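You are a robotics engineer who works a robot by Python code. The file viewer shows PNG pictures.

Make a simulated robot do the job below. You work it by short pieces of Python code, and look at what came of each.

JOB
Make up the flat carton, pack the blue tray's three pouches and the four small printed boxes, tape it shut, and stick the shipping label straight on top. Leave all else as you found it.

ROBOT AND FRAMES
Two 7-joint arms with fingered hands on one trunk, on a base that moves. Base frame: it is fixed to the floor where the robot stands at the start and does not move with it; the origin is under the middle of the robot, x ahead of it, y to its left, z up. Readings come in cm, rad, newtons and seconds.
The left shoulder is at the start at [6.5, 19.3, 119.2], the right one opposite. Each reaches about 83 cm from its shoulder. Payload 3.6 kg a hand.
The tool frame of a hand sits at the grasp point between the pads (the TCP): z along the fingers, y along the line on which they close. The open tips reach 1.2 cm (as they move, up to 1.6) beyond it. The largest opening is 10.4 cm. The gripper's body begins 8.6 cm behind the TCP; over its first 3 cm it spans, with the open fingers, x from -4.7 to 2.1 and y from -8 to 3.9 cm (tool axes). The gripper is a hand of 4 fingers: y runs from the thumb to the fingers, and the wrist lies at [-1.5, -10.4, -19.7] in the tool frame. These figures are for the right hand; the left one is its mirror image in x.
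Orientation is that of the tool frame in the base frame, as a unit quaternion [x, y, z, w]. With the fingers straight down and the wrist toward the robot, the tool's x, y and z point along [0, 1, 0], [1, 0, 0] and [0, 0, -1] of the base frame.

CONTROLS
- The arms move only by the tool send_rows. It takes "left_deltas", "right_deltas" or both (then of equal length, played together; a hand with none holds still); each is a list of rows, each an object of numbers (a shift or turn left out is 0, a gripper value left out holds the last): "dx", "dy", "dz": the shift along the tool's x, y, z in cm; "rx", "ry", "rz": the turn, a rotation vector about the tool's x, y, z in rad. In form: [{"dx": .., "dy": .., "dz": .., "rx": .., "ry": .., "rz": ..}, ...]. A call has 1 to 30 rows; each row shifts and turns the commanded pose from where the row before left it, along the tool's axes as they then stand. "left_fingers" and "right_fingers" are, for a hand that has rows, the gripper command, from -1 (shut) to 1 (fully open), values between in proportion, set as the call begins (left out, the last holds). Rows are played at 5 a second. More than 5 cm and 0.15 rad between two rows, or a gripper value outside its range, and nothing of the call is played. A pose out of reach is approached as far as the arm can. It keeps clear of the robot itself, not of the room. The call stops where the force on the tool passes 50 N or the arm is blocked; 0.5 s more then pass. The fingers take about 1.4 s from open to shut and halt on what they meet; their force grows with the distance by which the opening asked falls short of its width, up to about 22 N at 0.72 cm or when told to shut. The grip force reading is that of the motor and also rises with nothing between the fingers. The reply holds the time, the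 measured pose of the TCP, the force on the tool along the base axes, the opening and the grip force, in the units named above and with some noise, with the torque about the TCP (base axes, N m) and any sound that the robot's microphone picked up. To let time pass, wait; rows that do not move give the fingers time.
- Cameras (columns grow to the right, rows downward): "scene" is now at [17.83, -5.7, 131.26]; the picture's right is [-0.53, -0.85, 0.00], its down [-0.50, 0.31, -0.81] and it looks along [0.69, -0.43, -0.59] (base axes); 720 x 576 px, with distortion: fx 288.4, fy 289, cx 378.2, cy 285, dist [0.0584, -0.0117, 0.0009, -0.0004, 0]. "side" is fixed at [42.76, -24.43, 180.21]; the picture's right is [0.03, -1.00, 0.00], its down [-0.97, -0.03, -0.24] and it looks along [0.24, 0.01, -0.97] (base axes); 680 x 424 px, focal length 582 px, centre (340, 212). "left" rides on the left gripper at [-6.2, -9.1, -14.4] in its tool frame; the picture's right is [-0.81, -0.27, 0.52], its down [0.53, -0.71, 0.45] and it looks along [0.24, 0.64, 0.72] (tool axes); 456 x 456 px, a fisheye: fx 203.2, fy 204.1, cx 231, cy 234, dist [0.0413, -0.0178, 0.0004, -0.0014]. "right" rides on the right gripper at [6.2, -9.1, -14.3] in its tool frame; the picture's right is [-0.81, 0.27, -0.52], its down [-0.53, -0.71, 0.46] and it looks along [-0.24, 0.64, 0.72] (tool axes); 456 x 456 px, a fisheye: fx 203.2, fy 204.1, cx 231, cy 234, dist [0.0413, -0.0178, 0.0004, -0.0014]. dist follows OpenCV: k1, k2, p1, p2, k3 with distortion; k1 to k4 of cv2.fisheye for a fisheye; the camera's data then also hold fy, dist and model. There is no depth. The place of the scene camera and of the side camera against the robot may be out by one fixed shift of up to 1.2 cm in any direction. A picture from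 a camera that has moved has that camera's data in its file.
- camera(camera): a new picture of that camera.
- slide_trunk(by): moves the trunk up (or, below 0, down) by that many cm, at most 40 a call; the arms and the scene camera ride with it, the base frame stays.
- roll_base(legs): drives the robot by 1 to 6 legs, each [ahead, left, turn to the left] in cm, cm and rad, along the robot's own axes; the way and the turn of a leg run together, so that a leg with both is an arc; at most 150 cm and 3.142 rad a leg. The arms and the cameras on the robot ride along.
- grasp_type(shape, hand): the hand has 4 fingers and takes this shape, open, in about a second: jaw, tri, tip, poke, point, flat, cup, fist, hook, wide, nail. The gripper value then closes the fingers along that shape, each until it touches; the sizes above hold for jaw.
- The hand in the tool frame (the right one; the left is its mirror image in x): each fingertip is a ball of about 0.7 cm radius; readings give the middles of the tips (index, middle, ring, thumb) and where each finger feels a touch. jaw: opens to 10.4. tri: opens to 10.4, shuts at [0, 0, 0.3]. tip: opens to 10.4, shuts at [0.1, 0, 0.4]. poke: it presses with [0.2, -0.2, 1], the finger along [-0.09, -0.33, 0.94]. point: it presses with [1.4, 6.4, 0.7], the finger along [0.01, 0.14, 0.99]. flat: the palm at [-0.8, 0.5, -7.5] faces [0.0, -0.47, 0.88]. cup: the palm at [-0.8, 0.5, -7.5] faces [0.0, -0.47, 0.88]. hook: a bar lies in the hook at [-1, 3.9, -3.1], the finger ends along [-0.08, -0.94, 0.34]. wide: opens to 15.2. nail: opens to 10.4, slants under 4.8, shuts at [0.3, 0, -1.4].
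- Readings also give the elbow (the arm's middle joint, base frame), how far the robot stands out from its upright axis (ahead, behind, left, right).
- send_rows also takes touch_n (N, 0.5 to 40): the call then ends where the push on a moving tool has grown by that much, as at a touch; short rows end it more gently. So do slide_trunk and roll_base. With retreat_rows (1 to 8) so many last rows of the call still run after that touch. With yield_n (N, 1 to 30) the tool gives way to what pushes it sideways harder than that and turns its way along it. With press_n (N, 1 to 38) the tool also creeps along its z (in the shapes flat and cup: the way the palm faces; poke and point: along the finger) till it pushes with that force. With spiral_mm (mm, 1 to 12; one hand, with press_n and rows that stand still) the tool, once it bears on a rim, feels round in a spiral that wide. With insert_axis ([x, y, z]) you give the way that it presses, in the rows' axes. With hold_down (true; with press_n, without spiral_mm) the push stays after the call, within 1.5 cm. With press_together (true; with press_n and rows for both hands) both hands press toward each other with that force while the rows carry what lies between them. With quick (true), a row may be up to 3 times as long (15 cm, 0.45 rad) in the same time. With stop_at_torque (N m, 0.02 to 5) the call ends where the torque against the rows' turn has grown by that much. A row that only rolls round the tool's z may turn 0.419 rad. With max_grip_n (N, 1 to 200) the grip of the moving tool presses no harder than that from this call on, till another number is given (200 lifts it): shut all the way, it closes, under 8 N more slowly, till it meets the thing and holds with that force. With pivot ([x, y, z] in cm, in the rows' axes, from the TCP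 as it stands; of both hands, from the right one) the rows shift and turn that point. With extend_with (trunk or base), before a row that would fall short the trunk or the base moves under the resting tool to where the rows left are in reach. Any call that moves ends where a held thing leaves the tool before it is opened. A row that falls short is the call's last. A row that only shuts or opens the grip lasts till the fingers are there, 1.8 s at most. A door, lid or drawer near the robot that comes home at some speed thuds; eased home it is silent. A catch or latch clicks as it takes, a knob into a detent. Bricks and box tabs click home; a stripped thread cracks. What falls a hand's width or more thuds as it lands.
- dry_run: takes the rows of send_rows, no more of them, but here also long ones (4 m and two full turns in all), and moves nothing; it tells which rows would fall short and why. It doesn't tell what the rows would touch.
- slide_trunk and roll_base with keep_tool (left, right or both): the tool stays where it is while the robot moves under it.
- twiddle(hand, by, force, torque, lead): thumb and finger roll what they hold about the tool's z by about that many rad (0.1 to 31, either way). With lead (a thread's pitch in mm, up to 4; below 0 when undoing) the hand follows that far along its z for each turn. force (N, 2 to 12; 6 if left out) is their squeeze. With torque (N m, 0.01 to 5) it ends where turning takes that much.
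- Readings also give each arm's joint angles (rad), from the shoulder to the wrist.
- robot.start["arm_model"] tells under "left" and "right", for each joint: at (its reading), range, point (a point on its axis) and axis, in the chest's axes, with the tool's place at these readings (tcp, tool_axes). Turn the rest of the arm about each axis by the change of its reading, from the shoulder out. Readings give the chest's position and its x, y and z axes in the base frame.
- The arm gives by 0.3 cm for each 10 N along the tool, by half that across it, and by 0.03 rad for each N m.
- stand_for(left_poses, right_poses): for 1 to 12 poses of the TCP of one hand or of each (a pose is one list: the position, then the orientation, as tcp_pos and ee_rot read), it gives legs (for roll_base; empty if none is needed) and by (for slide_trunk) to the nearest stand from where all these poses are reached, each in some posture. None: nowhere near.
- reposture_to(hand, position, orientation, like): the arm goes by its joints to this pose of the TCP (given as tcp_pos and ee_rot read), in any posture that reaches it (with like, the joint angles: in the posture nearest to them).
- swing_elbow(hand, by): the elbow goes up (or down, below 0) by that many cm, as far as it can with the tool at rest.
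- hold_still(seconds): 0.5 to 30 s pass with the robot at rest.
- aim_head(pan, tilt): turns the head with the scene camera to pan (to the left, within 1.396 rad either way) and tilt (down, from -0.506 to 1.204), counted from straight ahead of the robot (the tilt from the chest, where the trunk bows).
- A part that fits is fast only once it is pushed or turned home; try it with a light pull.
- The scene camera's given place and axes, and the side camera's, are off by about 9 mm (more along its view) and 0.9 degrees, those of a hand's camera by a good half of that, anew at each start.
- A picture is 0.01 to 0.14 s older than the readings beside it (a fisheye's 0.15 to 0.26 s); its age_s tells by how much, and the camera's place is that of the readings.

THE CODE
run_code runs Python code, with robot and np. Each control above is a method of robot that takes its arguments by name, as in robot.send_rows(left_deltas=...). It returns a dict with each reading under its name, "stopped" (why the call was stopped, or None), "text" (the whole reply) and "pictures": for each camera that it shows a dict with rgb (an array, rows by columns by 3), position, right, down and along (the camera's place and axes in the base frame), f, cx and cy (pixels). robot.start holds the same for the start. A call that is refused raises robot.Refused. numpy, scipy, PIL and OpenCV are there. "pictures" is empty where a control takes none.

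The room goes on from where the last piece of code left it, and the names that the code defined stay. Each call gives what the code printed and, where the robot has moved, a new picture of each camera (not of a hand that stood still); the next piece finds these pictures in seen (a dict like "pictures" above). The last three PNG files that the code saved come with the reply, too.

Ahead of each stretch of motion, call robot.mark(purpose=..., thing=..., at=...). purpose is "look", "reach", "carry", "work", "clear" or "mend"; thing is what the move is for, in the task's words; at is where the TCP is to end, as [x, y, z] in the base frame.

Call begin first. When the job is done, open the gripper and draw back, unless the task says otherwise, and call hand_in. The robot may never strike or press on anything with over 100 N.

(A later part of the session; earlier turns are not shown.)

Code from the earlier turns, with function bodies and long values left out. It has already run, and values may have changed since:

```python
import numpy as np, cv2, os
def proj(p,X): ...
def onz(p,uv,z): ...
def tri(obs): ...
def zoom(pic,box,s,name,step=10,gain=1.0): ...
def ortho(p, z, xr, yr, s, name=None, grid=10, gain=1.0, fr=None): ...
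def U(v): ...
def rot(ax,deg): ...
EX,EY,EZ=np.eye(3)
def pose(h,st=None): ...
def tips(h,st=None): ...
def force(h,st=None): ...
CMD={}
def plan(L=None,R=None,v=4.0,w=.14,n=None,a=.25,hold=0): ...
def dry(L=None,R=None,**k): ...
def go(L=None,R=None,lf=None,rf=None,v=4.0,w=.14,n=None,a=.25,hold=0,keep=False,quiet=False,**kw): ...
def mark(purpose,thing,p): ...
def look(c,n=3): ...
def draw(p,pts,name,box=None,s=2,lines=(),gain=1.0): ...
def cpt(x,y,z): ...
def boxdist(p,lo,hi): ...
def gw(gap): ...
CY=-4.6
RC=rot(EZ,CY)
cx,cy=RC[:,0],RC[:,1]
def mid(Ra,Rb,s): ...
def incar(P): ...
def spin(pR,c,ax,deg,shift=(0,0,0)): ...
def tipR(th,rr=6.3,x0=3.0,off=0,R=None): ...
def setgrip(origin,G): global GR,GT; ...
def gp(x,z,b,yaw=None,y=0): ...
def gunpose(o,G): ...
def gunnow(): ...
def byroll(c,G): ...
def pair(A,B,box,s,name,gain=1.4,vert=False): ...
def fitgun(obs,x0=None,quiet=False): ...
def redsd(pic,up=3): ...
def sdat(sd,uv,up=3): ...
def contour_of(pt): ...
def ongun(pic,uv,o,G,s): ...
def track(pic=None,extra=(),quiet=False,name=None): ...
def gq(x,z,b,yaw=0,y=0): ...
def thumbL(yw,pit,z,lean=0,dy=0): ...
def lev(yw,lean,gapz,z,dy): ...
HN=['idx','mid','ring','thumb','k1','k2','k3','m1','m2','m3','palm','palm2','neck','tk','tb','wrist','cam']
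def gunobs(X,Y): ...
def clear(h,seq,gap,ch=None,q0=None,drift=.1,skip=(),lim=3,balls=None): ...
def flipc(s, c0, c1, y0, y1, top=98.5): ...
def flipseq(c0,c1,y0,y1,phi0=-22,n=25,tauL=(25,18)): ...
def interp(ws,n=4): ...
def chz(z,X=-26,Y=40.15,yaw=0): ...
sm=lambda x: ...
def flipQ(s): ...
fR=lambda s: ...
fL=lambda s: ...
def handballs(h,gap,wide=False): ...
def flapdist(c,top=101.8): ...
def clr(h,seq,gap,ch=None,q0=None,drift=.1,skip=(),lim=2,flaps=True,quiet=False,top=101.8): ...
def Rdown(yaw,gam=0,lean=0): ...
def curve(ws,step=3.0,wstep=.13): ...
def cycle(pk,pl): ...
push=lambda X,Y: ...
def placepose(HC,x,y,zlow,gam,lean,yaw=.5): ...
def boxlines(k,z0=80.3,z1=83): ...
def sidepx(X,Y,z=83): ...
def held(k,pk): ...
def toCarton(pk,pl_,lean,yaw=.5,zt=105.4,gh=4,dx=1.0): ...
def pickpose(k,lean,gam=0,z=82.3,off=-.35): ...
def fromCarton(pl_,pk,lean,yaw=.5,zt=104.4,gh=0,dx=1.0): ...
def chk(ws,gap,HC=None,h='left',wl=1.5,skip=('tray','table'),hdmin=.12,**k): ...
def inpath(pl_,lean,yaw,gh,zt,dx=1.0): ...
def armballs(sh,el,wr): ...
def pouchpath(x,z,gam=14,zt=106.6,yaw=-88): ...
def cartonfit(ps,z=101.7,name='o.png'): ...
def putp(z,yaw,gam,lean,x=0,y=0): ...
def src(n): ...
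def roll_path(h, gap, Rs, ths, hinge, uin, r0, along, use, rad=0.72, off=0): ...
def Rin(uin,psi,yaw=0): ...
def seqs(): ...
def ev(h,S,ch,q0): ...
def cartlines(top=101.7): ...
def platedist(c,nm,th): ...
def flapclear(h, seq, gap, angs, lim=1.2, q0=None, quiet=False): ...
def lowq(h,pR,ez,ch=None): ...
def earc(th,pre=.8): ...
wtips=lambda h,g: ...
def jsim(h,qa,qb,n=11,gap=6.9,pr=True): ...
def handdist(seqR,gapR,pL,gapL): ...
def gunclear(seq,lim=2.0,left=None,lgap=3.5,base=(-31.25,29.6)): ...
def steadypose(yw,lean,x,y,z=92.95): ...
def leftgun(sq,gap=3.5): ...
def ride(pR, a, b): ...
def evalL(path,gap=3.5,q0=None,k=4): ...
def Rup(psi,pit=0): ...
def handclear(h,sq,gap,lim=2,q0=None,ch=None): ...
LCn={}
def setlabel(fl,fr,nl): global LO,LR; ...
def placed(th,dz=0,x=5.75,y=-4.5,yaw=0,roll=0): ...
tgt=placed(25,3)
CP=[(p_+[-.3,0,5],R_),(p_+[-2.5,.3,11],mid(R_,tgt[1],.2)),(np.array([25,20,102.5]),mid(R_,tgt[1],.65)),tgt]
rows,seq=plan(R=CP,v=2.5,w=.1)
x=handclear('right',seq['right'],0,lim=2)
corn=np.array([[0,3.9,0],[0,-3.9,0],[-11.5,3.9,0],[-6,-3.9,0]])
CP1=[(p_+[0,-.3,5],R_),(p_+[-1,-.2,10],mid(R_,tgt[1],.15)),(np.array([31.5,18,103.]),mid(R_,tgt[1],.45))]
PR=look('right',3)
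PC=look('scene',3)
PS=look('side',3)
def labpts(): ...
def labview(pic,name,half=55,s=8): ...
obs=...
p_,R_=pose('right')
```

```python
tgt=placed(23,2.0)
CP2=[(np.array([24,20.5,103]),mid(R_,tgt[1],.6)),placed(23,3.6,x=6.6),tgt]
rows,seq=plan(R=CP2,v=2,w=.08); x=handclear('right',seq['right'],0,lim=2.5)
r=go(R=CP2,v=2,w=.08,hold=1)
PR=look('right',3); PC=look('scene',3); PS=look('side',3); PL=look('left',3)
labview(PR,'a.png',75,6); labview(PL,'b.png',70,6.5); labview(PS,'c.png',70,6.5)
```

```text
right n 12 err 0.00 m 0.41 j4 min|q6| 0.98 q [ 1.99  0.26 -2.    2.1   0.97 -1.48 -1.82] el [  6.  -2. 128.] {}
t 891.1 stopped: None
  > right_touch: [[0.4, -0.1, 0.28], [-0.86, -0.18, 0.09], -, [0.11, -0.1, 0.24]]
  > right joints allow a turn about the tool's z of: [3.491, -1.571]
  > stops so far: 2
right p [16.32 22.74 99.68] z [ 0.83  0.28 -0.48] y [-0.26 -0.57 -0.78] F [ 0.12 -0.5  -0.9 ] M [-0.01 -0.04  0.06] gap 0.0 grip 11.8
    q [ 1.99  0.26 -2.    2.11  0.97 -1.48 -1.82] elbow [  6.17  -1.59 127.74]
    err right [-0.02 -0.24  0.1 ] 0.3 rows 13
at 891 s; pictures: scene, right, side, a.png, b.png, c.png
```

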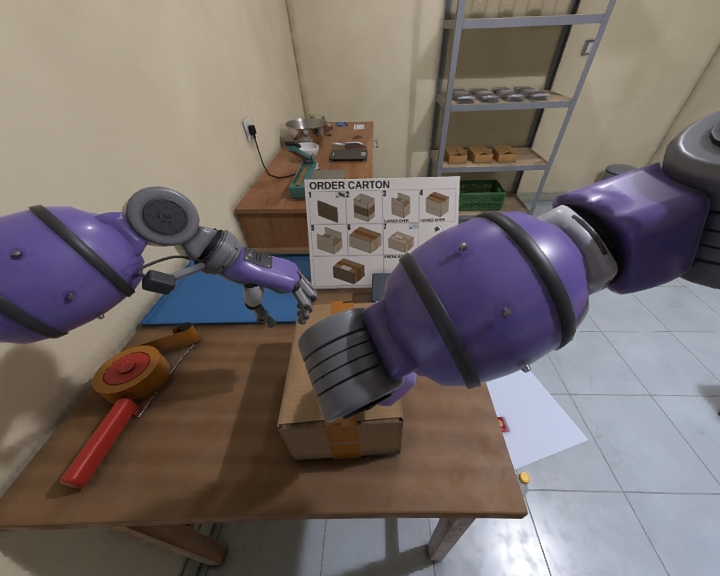

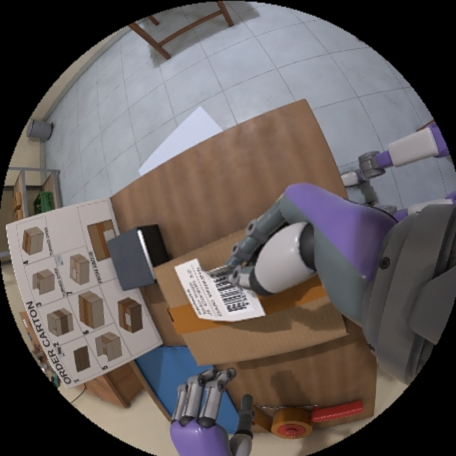

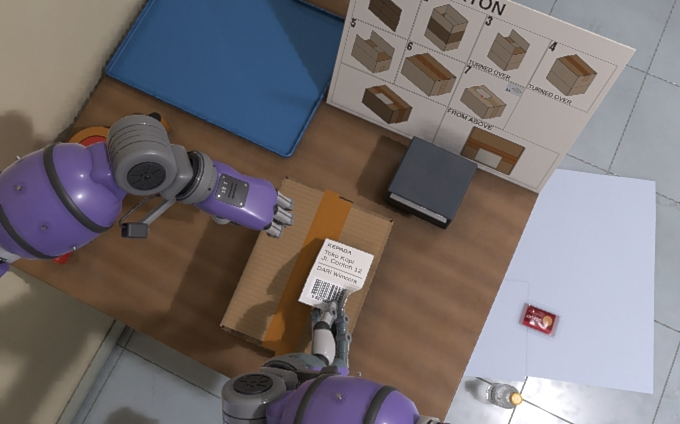

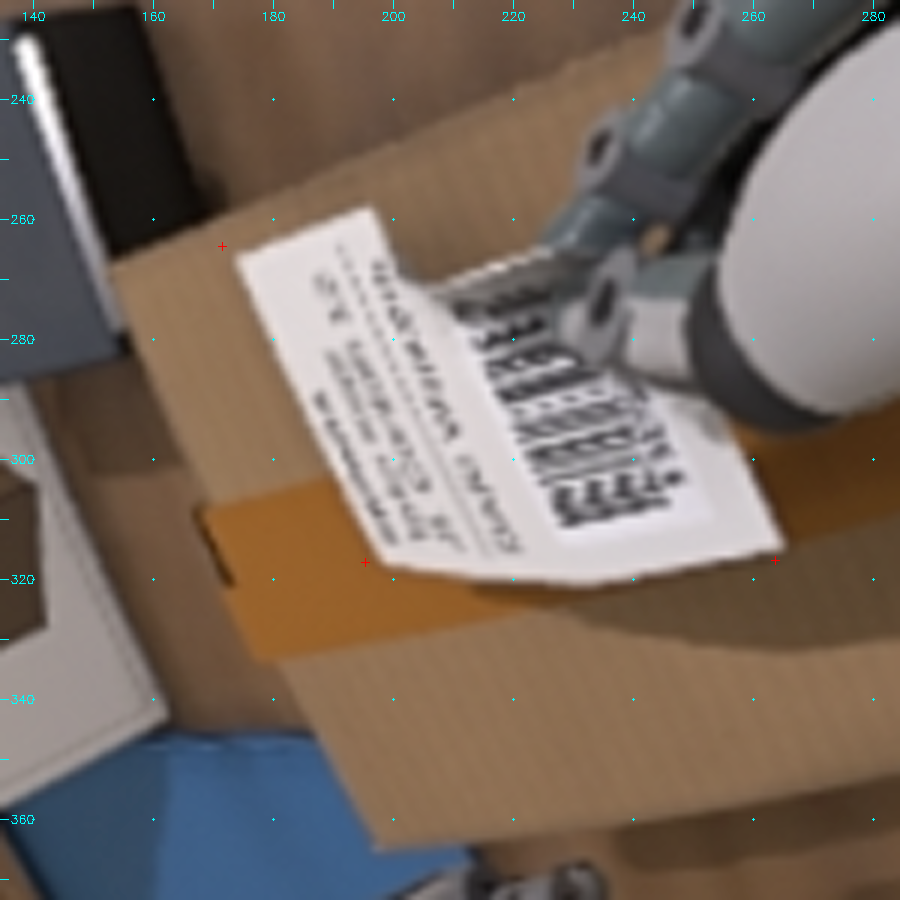

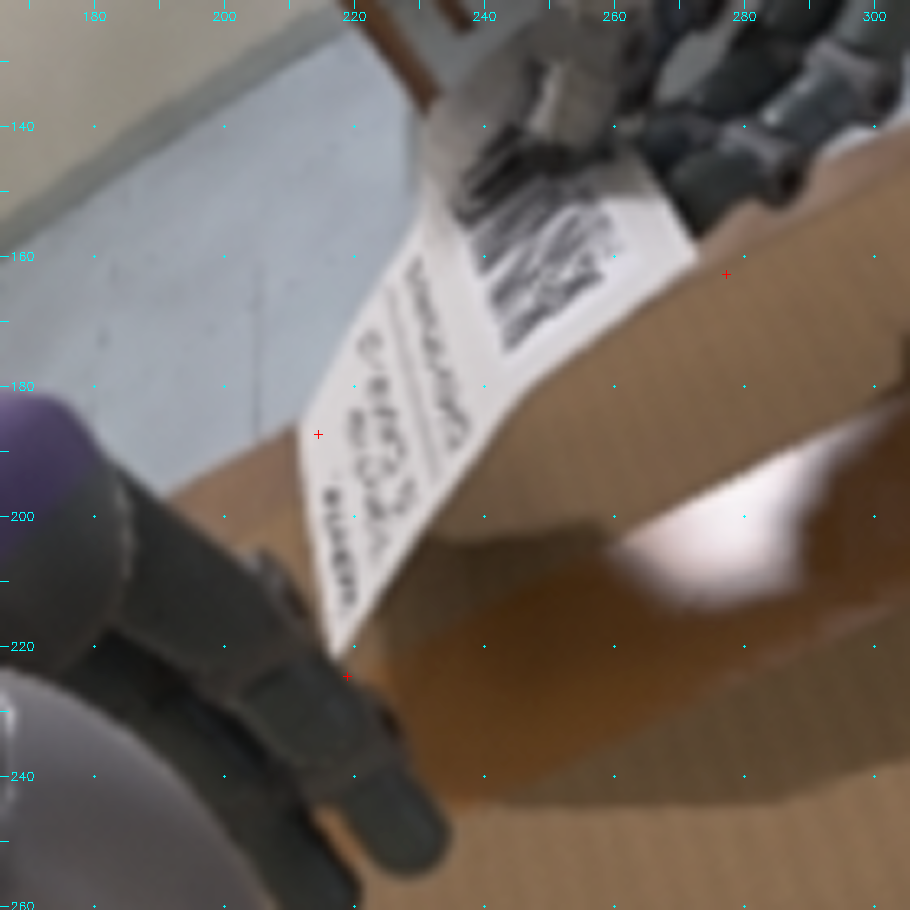

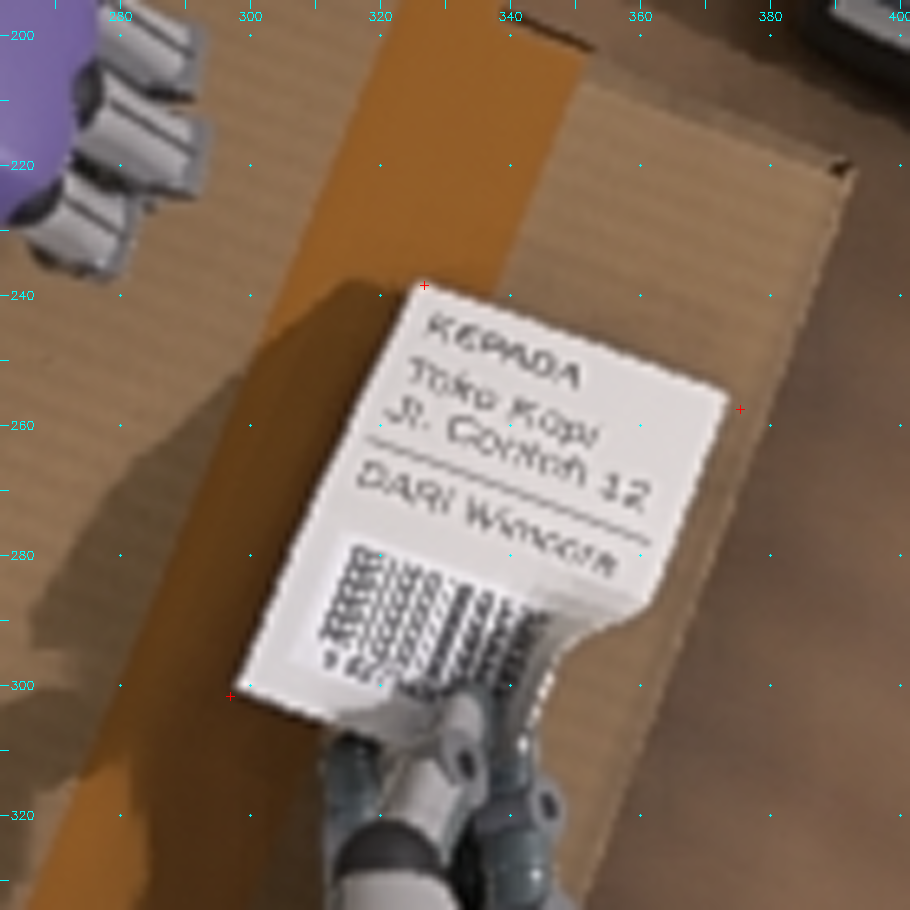

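```python
obs=dict(fl=[(PS,(325.3,237.5)),(PL,(217,222)),(PR,(198.7,317.3))],fr=[(PS,(373.7,255)),(PL,(211.3,186)),(PR,(173.7,266))],nl=[(PS,(297.3,300.3)),(PL,(273,160.7)),(PR,(265.5,315))])
for k,o_ in obs.items():
    LCn[k],e=tri(o_); print(k,incar(LCn[k]).round(2),e,'side only',incar(onz(PS,o_[0][1],LCn[k][2])).round(2))
for a,b in (('fr','fl'),('nl','fl')):
    d=RC.T@(LCn[b]-LCn[a]); print(a,b,np.linalg.norm(d).round(2),'az',np.degrees(np.arctan2(d[1],d[0])).round(1),'el',np.degrees(np.arcsin(d[2]/np.linalg.norm(d))).round(1))
print('edge',[incar(onz(PS,uv,92.9)).round(2) for uv in ((393.5,221),(373,272),(350,335))],'tape',[incar(onz(PS,uv,93)).round(2) for uv in ((352,204),(338,238),(322,199),(290,273))])
ortho(PS,95,(8,34),(16,40),34,'a.png',grid=2,gain=1.05)
```

```text
fl [ 5.51 -0.8  95.44] [0.24, 0.27, 0.42] side only [ 5.72 -0.68 95.44]
fr [ 5.69 -8.41 95.52] [0.21, 0.3, 0.44] side only [ 5.88 -8.33 95.52]
nl [-4.79 -0.97 99.8 ] [0.16, 0.28, 0.36] side only [-4.69 -0.84 99.8 ]
fr fl 7.61 az 91.3 el -0.6
nl fl 11.18 az 0.9 el -23.0
edge [array([12.47, -9.26, 92.9 ]), array([ 3.89, -9.12, 92.9 ]), array([-6.1 , -9.28, 92.9 ])] tape [array([12.63, -2.3 , 93.  ]), array([ 6.8 , -2.27, 93.  ]), array([11.66,  2.35, 93.  ]), array([-0.88,  2.5 , 93.  ])]
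at 891 s; pictures: a.png
```

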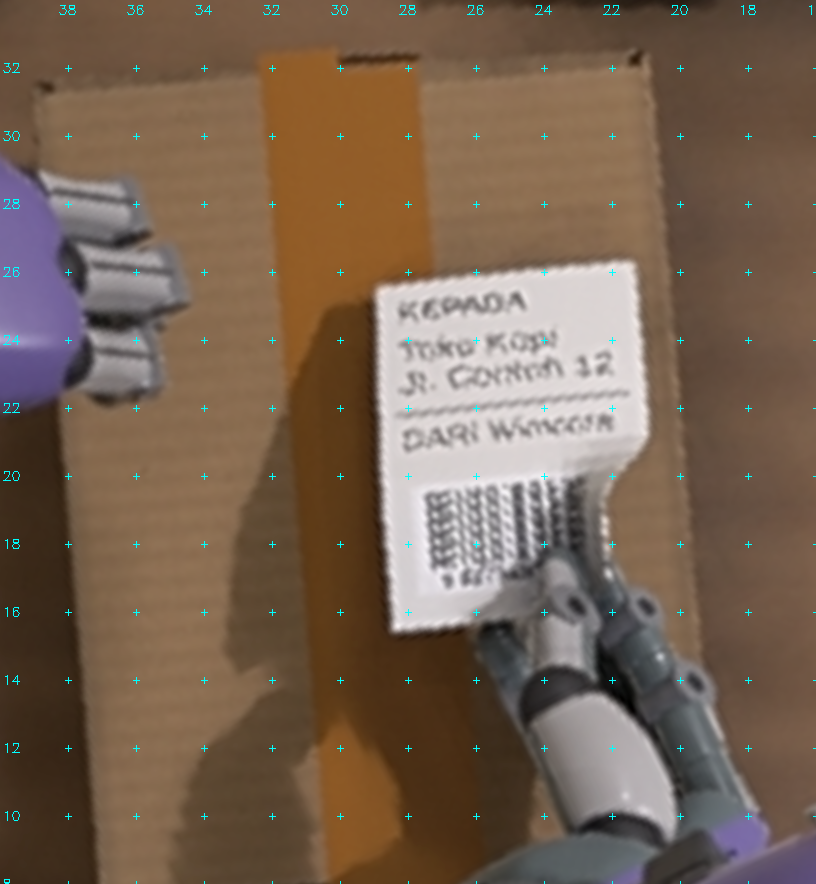

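```python
setlabel(LCn['fl'],LCn['fr'],LCn['nl']); CMD.clear()
TD=placed(25,-.35,x=5.65,y=-4.5,yaw=0); hb=handballs('right',0); print(incar(TD[0]).round(2),{n_:round(float((TD[0]+TD[1]@b[:3])[2]-b[3]-93),1) for n_,b in zip(HN[:10],hb)})
PIN=(cpt(3.95,-4.4,94.1),Rdown(CY-88,0,0)); print(incar(wtips('left',3.5)@PIN[1].T+PIN[0]).round(1).tolist())
LPn=[(cpt(4,0,99.3),mid(pose('left')[1],PIN[1],.7)),(PIN[0]+[0,0,3.3],PIN[1])]
RD=[placed(24,1,x=5.65),TD]
rows,seq=plan(L=LPn,R=RD,v=1.5,w=.08); handclear('left',seq['left'],3.5,lim=1.5); handclear('right',seq['right'],0,lim=1.5); print(handdist(seq['right'],0,seq['left'],3.5),handdist([TD],0,PIN,3.5))
if dry(L=LPn,R=RD,v=1.5,w=.08):
    mark('work','shipping label',TD[0])
    r=go(L=LPn,R=RD,v=1.5,w=.08,hold=1,keep=True)
PR=look('right',3); PS=look('side',3); PL=look('left',3)
labview(PR,'a.png',75,6); labview(PL,'b.png',80,5.5); ortho(PS,93,(8,34),(16,40),34,'c.png',grid=2,gain=1.05)
```

```text
[-3.76 -5.88 97.18] {'idx': 2.9, 'mid': 2.3, 'ring': 1.8, 'thumb': 3.9, 'k1': 2.5, 'k2': 1.9, 'k3': 1.2, 'm1': 5.2, 'm2': 4.5, 'm3': 3.6}
[[3.4, -6.9, 93.7], [5.1, -6.8, 93.7], [6.8, -6.9, 94.1], [3.9, -1.9, 93.8]]
left n 12 err 0.00 m 0.80 j6 min|q6| 1.18 q [ 1.46  0.48 -1.16  1.37  1.58 -1.18 -0.73] el [  2.  54. 115.] {}
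right n 12 err 0.00 m 0.41 j4 min|q6| 1.45 q [ 1.95  0.24 -2.02  2.05  0.97 -1.45 -1.82] el [  6.  -1. 126.] {('carton', 'k3'): (1.2, 11)}
(5.3, 'thumb', 'idx', 9) (5.5, 'idx', 'k1', 0)
12 rows: every row is in reach
t 894.0 stopped: None
  > right_touch: [[0.34, -0.11, 0.33], [-0.84, -0.31, 0.05], -, [0.11, -0.09, 0.28]]
  > left joints allow a turn about the tool's z of: [1.047, -1.92]
  > right joints allow a turn about the tool's z of: [3.491, -1.571]
  > stops so far: 2
left p [23.84 25.16 97.23] z [-0.01  0.   -1.  ] y [ 0.12 -0.99 -0.  ] F [-0.05 -0.13 -0.6 ] M [ 0.03 -0.01  0.  ] gap 3.56 grip 0.0
    q [ 1.47  0.48 -1.17  1.37  1.58 -1.18 -0.72] elbow [  2.55  54.2  114.89]
right p [16.38 23.2  97.18] z [ 0.82  0.26 -0.51] y [-0.3  -0.56 -0.77] F [ 0.2   0.75 -0.4 ] M [0. 0. 0.] gap 0.0 grip 12.2
    q [ 1.94  0.24 -2.02  2.04  0.97 -1.45 -1.82] elbow [  6.36  -0.75 126.29]
    err left [-0.19  0.04 -0.17] 0.5 rows 13
    err right [-0.09  0.16  0.  ] 0.2 rows 13
at 895 s; pictures: scene, right, left, side, a.png, b.png, c.png
```

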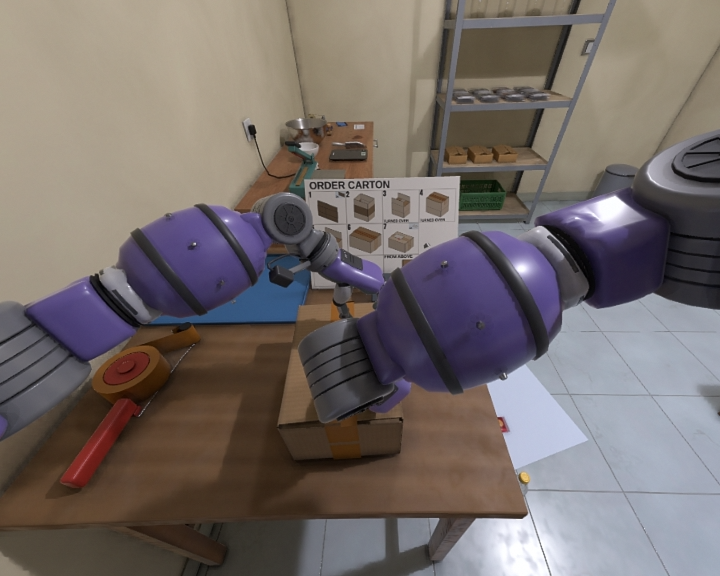

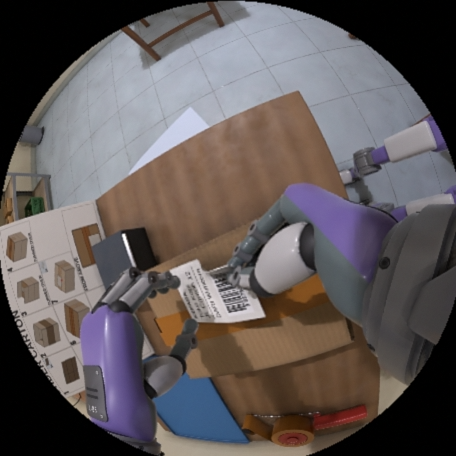

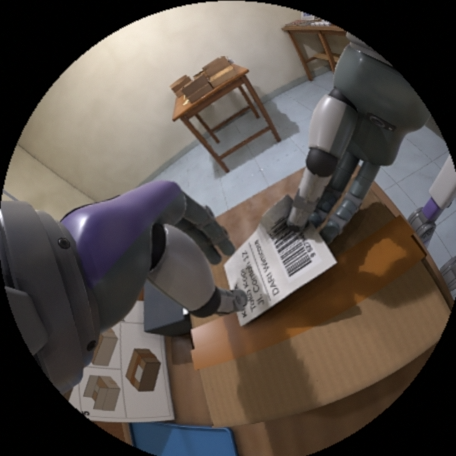

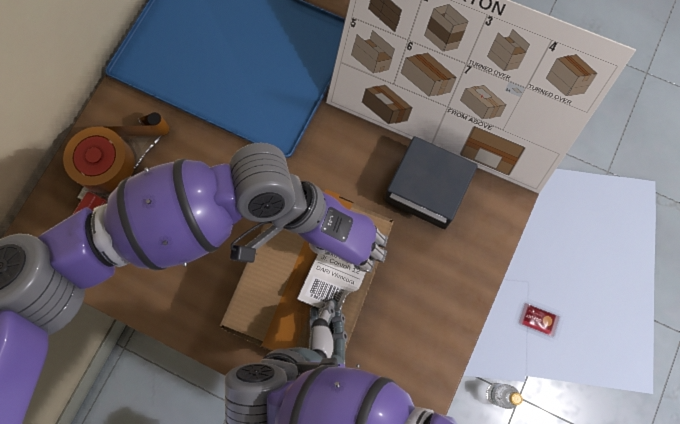

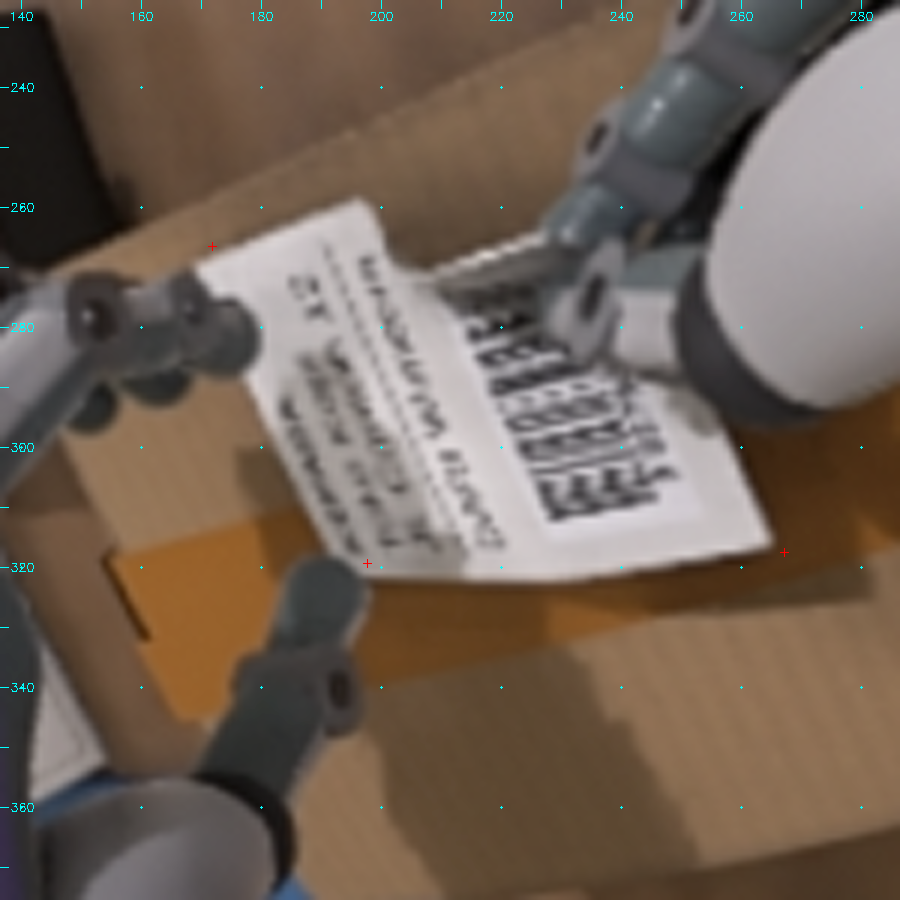

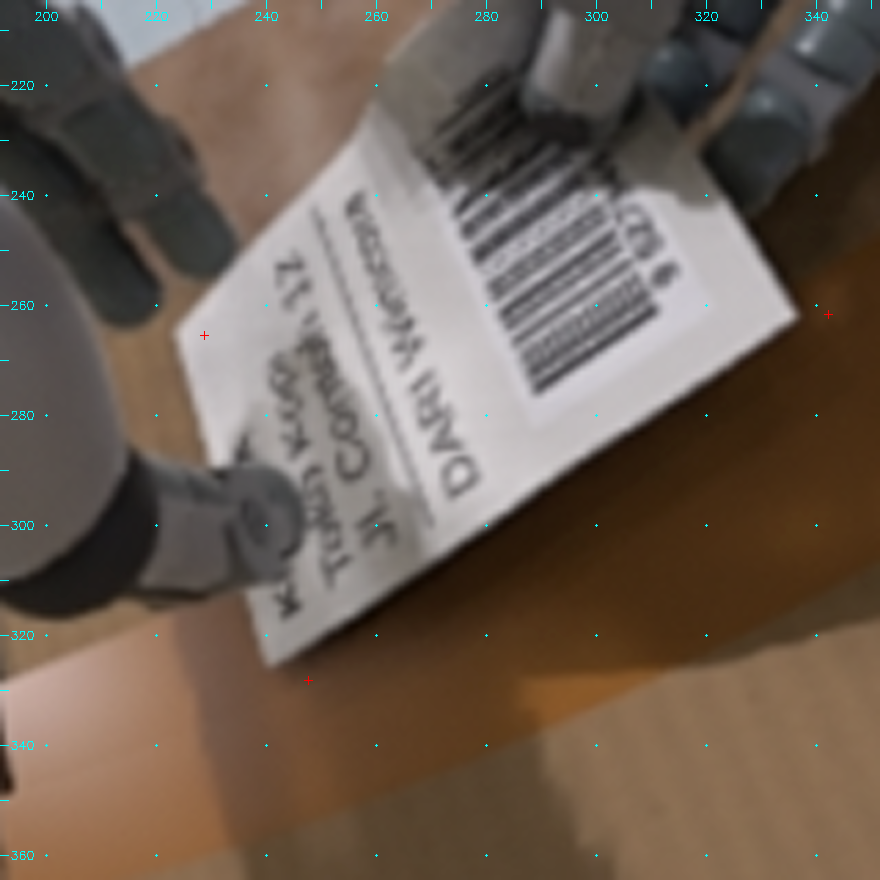

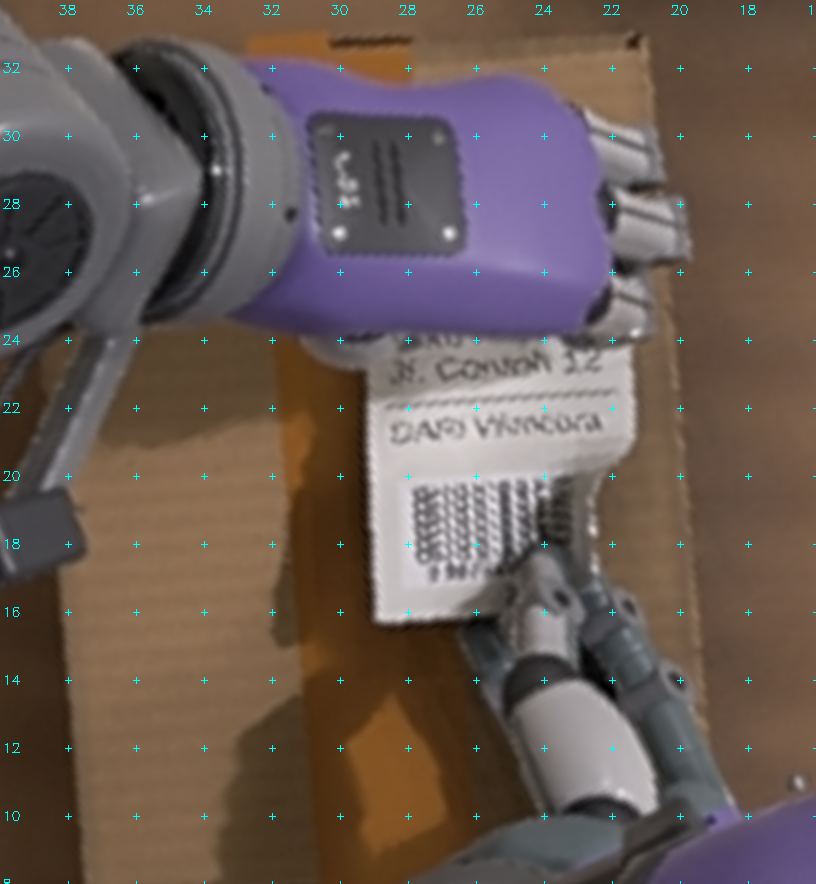

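```python
a=incar(onz(PL,(240.5,325.7),93.05)); b=incar(onz(PL,(223.3,264.3),93.0)); print(a.round(2),b.round(2),'far edge az',np.degrees(np.arctan2(*(a-b)[1::-1])).round(1))
t1=incar(onz(PL,(240,352),93.05)); t2=incar(onz(PL,(340,311),93.05)); print('tape left edge',t1.round(2),t2.round(2),np.degrees(np.arctan2(*(t1-t2)[1::-1])).round(1))
c1=incar(onz(PS,proj(PS,np.array([22.1,28.6,93])),94.9)); c2=incar(onz(PS,proj(PS,np.array([22.55,21.9,93])),94.9)); print('rule az',np.degrees(np.arctan2(*(c1-c2)[1::-1])).round(1))
az=np.degrees(np.arctan2(*(a-b)[1::-1]))
if abs(az-90)<3.5:
    CMD.pop('left',None); w=(PIN[0]+cx*.25+[0,0,-.45],PIN[1])
    r=go(L=[w],v=.7,hold=3,keep=True); print(incar(tips('left')).round(2),force('right'))
    PR=look('right',3); PL=look('left',3); zoom(PR,(130,220,290,360),6,'a.png',gain=1.05); zoom(PL,(190,170,380,340),5,'b.png',gain=1.1)
```

```text
[ 6.04 -0.83 93.05] [ 6.05 -8.48 93.  ] far edge az 90.1
tape left edge [ 6.88  1.69 93.05] [-3.22  1.92 93.05] -1.3
rule az 89.3
t 897.1 stopped: None
  > left_mean force: [-0.97, 0.87, 7.81]
  > left_touch: [[-1.0, 2.49, 1.18], -, -, [-0.34, -2.89, 1.17]]
  > right_mean force: [1.53, -0.95, -1.54]
  > right_touch: [[0.3, 0.02, 0.28], [-0.75, -0.23, 0.22], -, [0.08, -0.1, 0.27]]
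  > left joints allow a turn about the tool's z of: [0.873, -1.745]
  > stops so far: 2
left p [24.49 25.02 94.14] z [ 0. -0. -1.] y [ 0.11 -0.99  0.  ] F [-1.28  0.62  8.2 ] M [-0.    0.08 -0.03] gap 3.64 grip 0.0
    q [ 1.42  0.45 -1.17  1.29  1.57 -1.14 -0.8 ] elbow [  1.82  53.38 113.88]
    err left [ 0.21 -0.13  0.49] 0.4 rows 10
[[ 3.83 -6.97 93.74]
 [ 5.53 -7.   93.75]
 [ 7.24 -7.02 94.17]
 [ 4.27 -1.93 93.85]] [ 1.91 -0.33 -2.4 ]
at 897 s; pictures: scene, left, side, a.png, b.png
```

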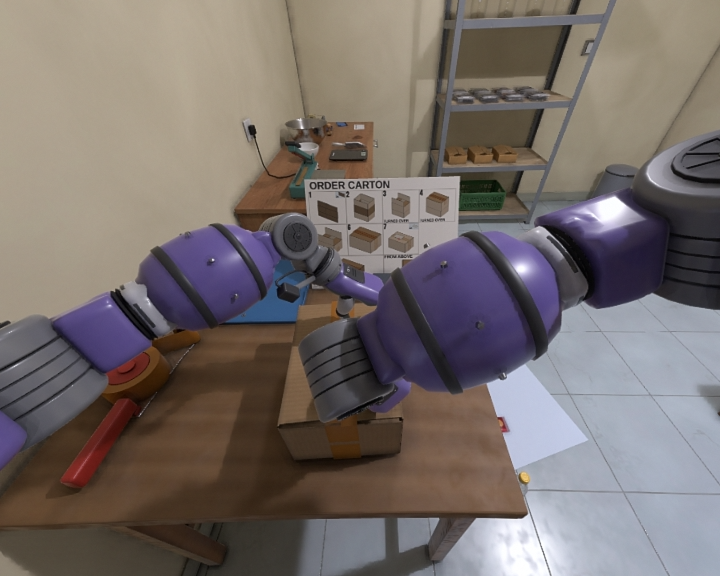

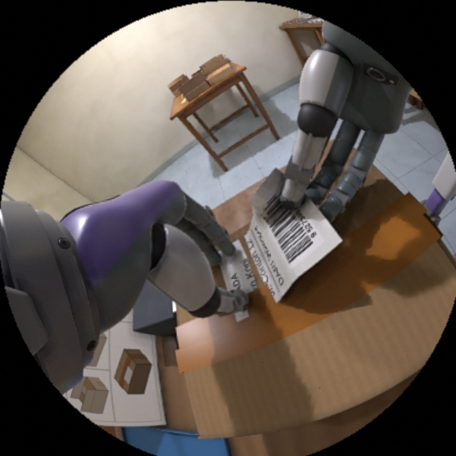

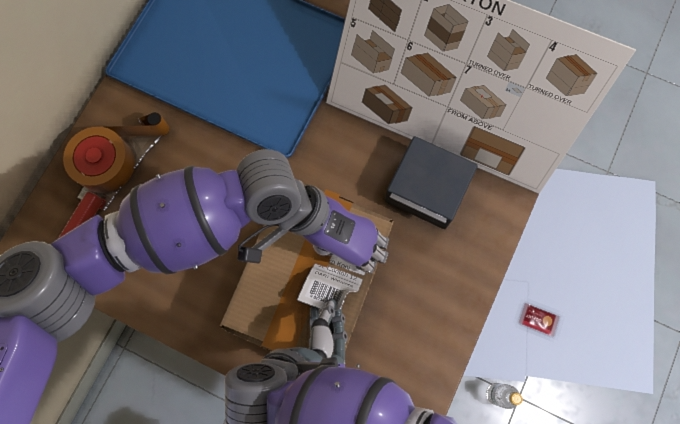

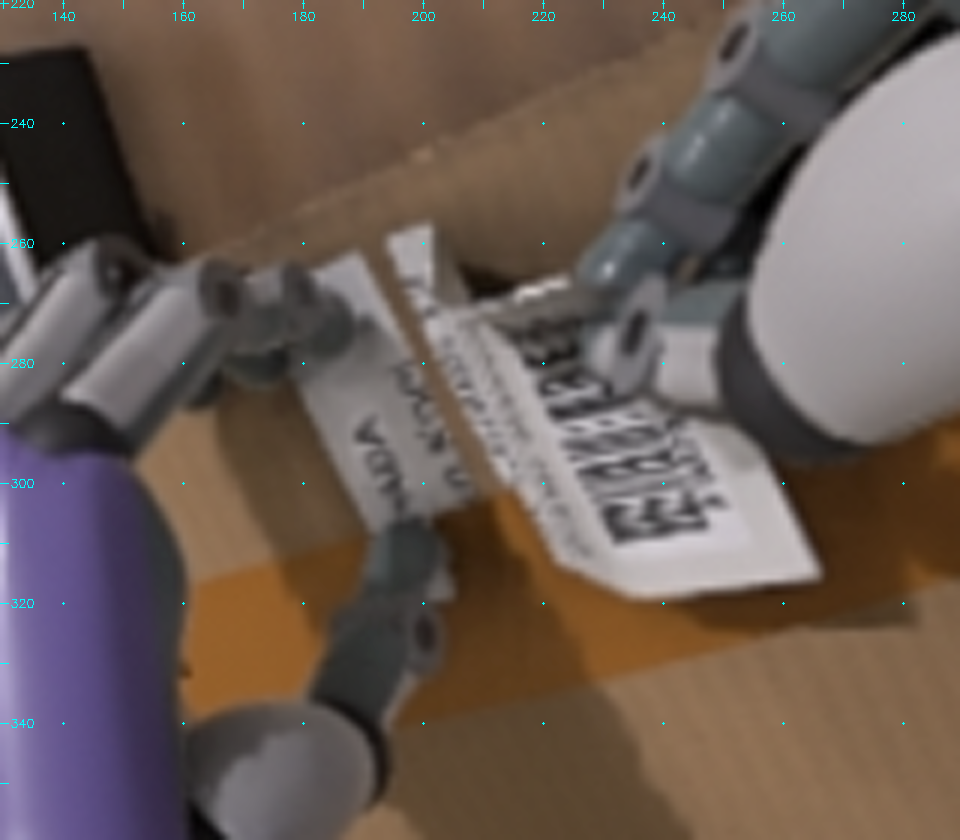

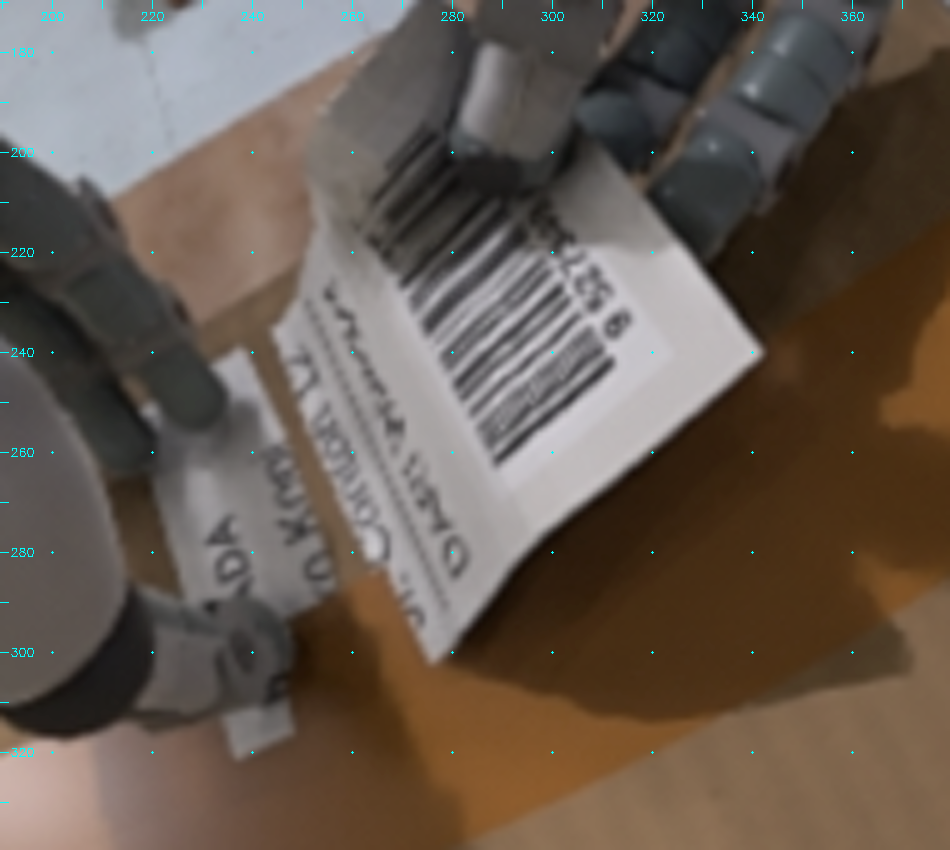

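```python
pc_,Rc_=CMD['right']
mark('clear','shipping label',pc_-cx*6+[0,0,3])
r=go(R=[(pc_+cx*.15+[0,0,.2],Rc_)],rf=gw(1.5),n=2,hold=1,keep=True)
PL1=look('left',3)
if not r['stopped']:
    r=go(R=[(pc_-cx*2.2-cy*.3+[0,0,.5],Rc_),(pc_-cx*6-cy*1.5+[0,0,3],Rc_)],v=1.0,hold=2,keep=True)
PR=look('right',3); PL=look('left',3); PS=look('side',3); zoom(PL1,(190,170,380,340),5,'a.png',gain=1.1); zoom(PL,(190,170,380,340),5,'b.png',gain=1.1); ortho(PS,93,(8,34),(16,40),34,'c.png',grid=2,gain=1.05)
```

```text
t 898.2 stopped: None
  > left_touch: [[-1.0, 2.68, 1.18], -, -, [-0.5, -2.88, 1.21]]
  > right_touch: [[0.75, 0.84, 0.26], -, -, -]
  > right joints allow a turn about the tool's z of: [3.491, -1.571]
  > stops so far: 2
right p [16.54 23.32 97.33] z [ 0.82  0.26 -0.51] y [-0.29 -0.56 -0.77] F [-0.04  1.75  0.4 ] M [0.04 0.02 0.01] gap 1.28 grip 0.1
    q [ 1.95  0.24 -2.01  2.04  0.97 -1.45 -1.83] elbow [  6.46  -0.89 126.4 ]
    err right [-0.07  0.27 -0.05] 0.3 rows 3
t 901.5 stopped: None
  > left_mean force: [-0.46, -0.49, 6.7]
  > left_touch: [[-0.99, 2.24, 1.2], -, -, [-0.4, -2.56, 1.24]]
  > right_mean force: [0.06, 0.04, -0.13]
  > right joints allow a turn about the tool's z of: [3.491, -1.396]
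  > stops so far: 2
right p [ 10.58  21.28 100.22] z [ 0.82  0.26 -0.51] y [-0.3  -0.56 -0.77] F [ 0.2   0.53 -0.1 ] M [-0.   -0.01 -0.01] gap 1.57 grip 0.1
    q [ 1.99  0.28 -1.98  2.3   1.01 -1.58 -1.67] elbow [  6.06  -2.12 127.96]
    err right [-0.03  0.22  0.04] 0.2 rows 12
at 902 s; pictures: scene, right, left, side, a.png, b.png, c.png
```

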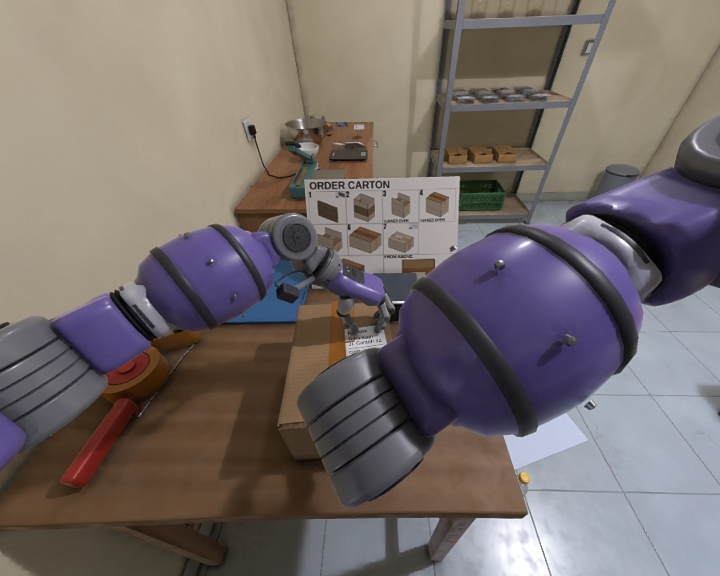

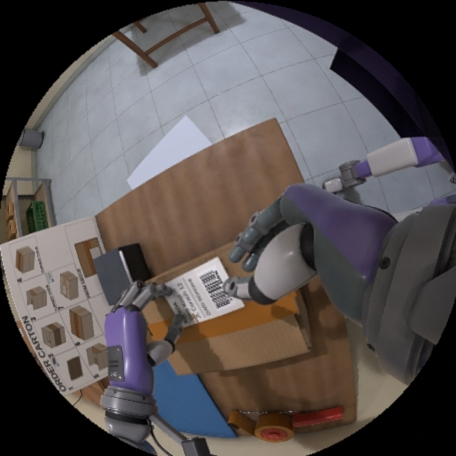

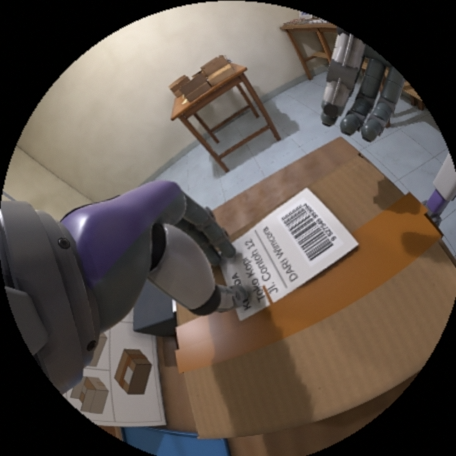

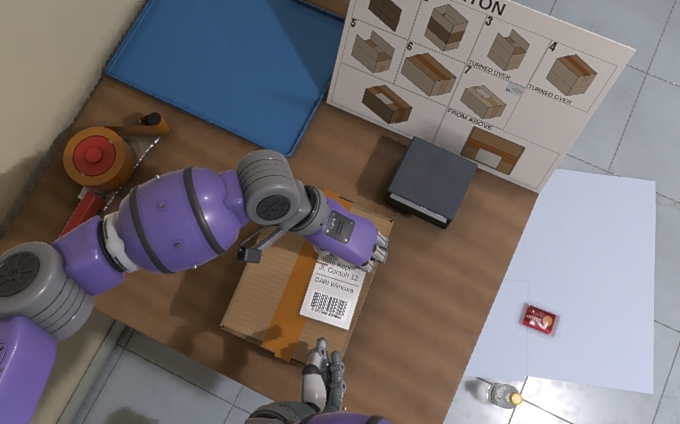

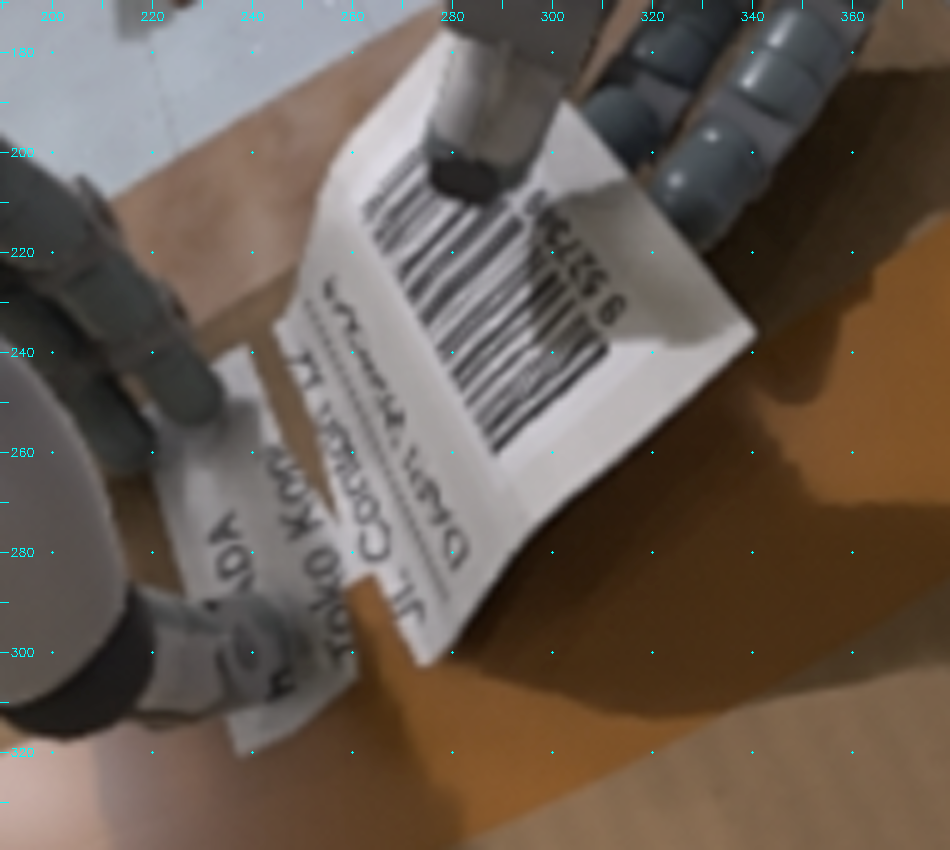

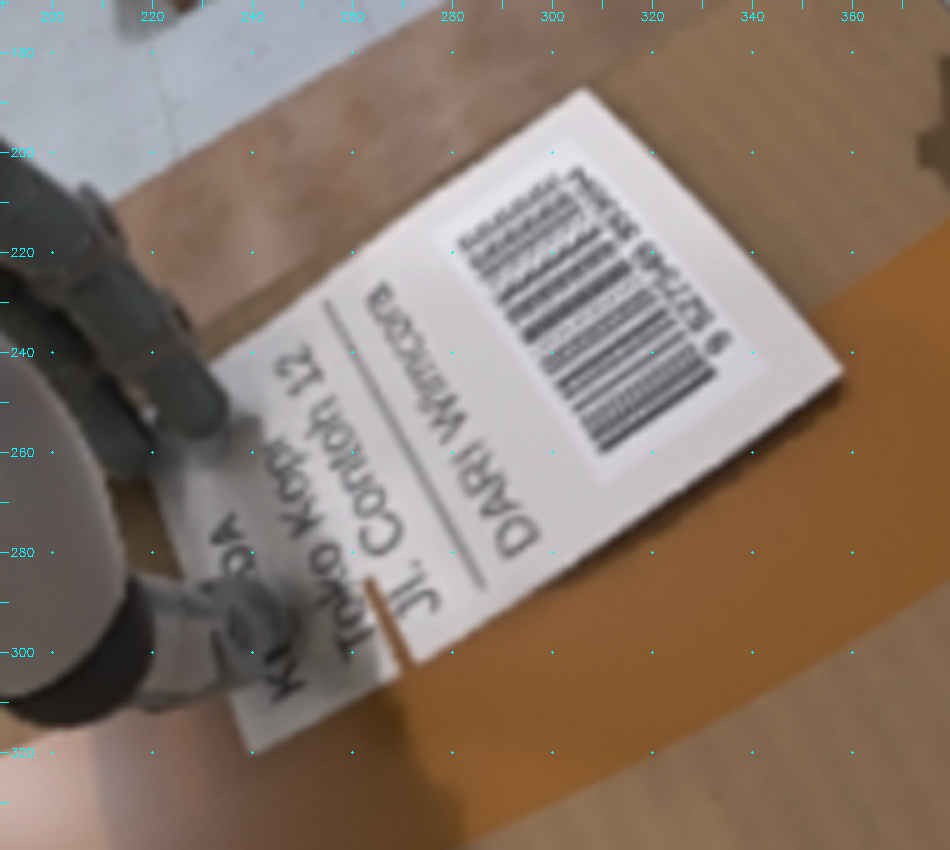

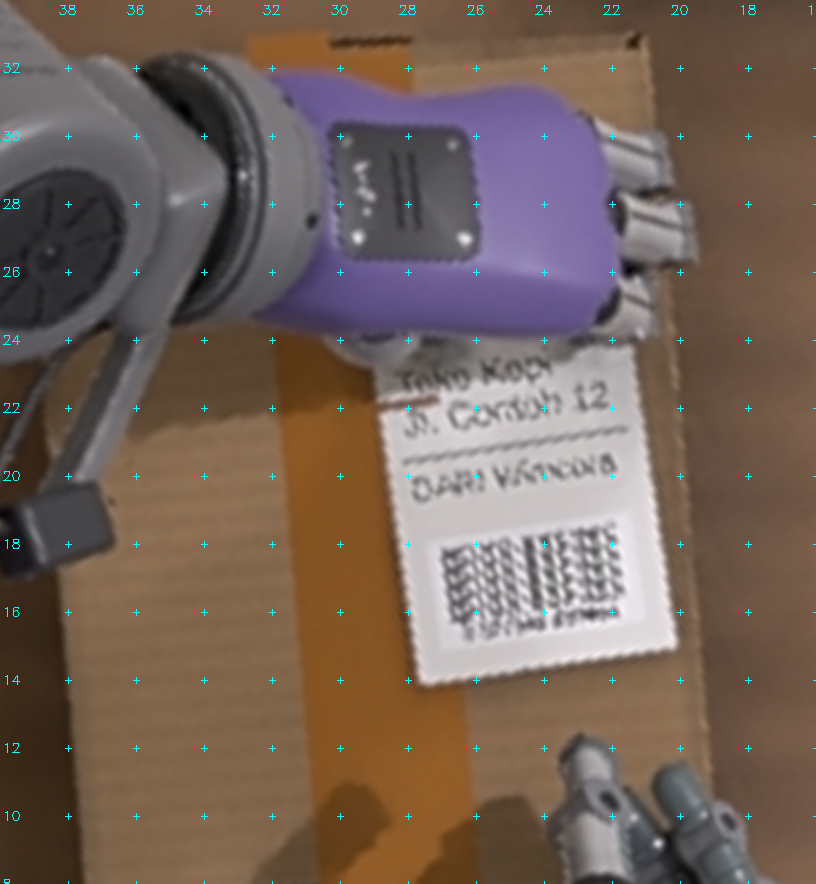

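```python
zoom(PS,(290,235,385,340),9,'a.png',gain=1.0); zoom(PR,(155,245,255,335),9,'b.png',gain=1.0)
for k,(uvL,xy) in dict(nl=((358.5,243.5),(13.85,27.65)),nr=((306.3,186.7),(14.95,20.05))).items():
    P,e=tri([(PL,uvL),(PS,proj(PS,np.array([*xy,93.])))]); print(k,incar(P).round(2),e)
print('fl',incar(onz(PL,(240.5,320.3),93.05)).round(2),'left edge',[incar(onz(PL,uv,93.05)).round(2) for uv in ((270,304),(296,289))],'tape right edge',incar(onz(PL,(352,231.5),93.05)).round(2),incar(onz(PL,(378,214),93.05)).round(2))
```

```text
nl [-6.   -1.21 94.04] [0.06, 0.06]
nr [-5.52 -8.76 93.79] [0.03, 0.03]
fl [ 5.09 -0.69 93.05] left edge [array([ 2.19, -0.89, 93.05]), array([-0.2 , -1.02, 93.05])] tape right edge [-6.37 -2.79 93.05] [-9.11 -2.79 93.05]
at 902 s; pictures: a.png, b.png
```

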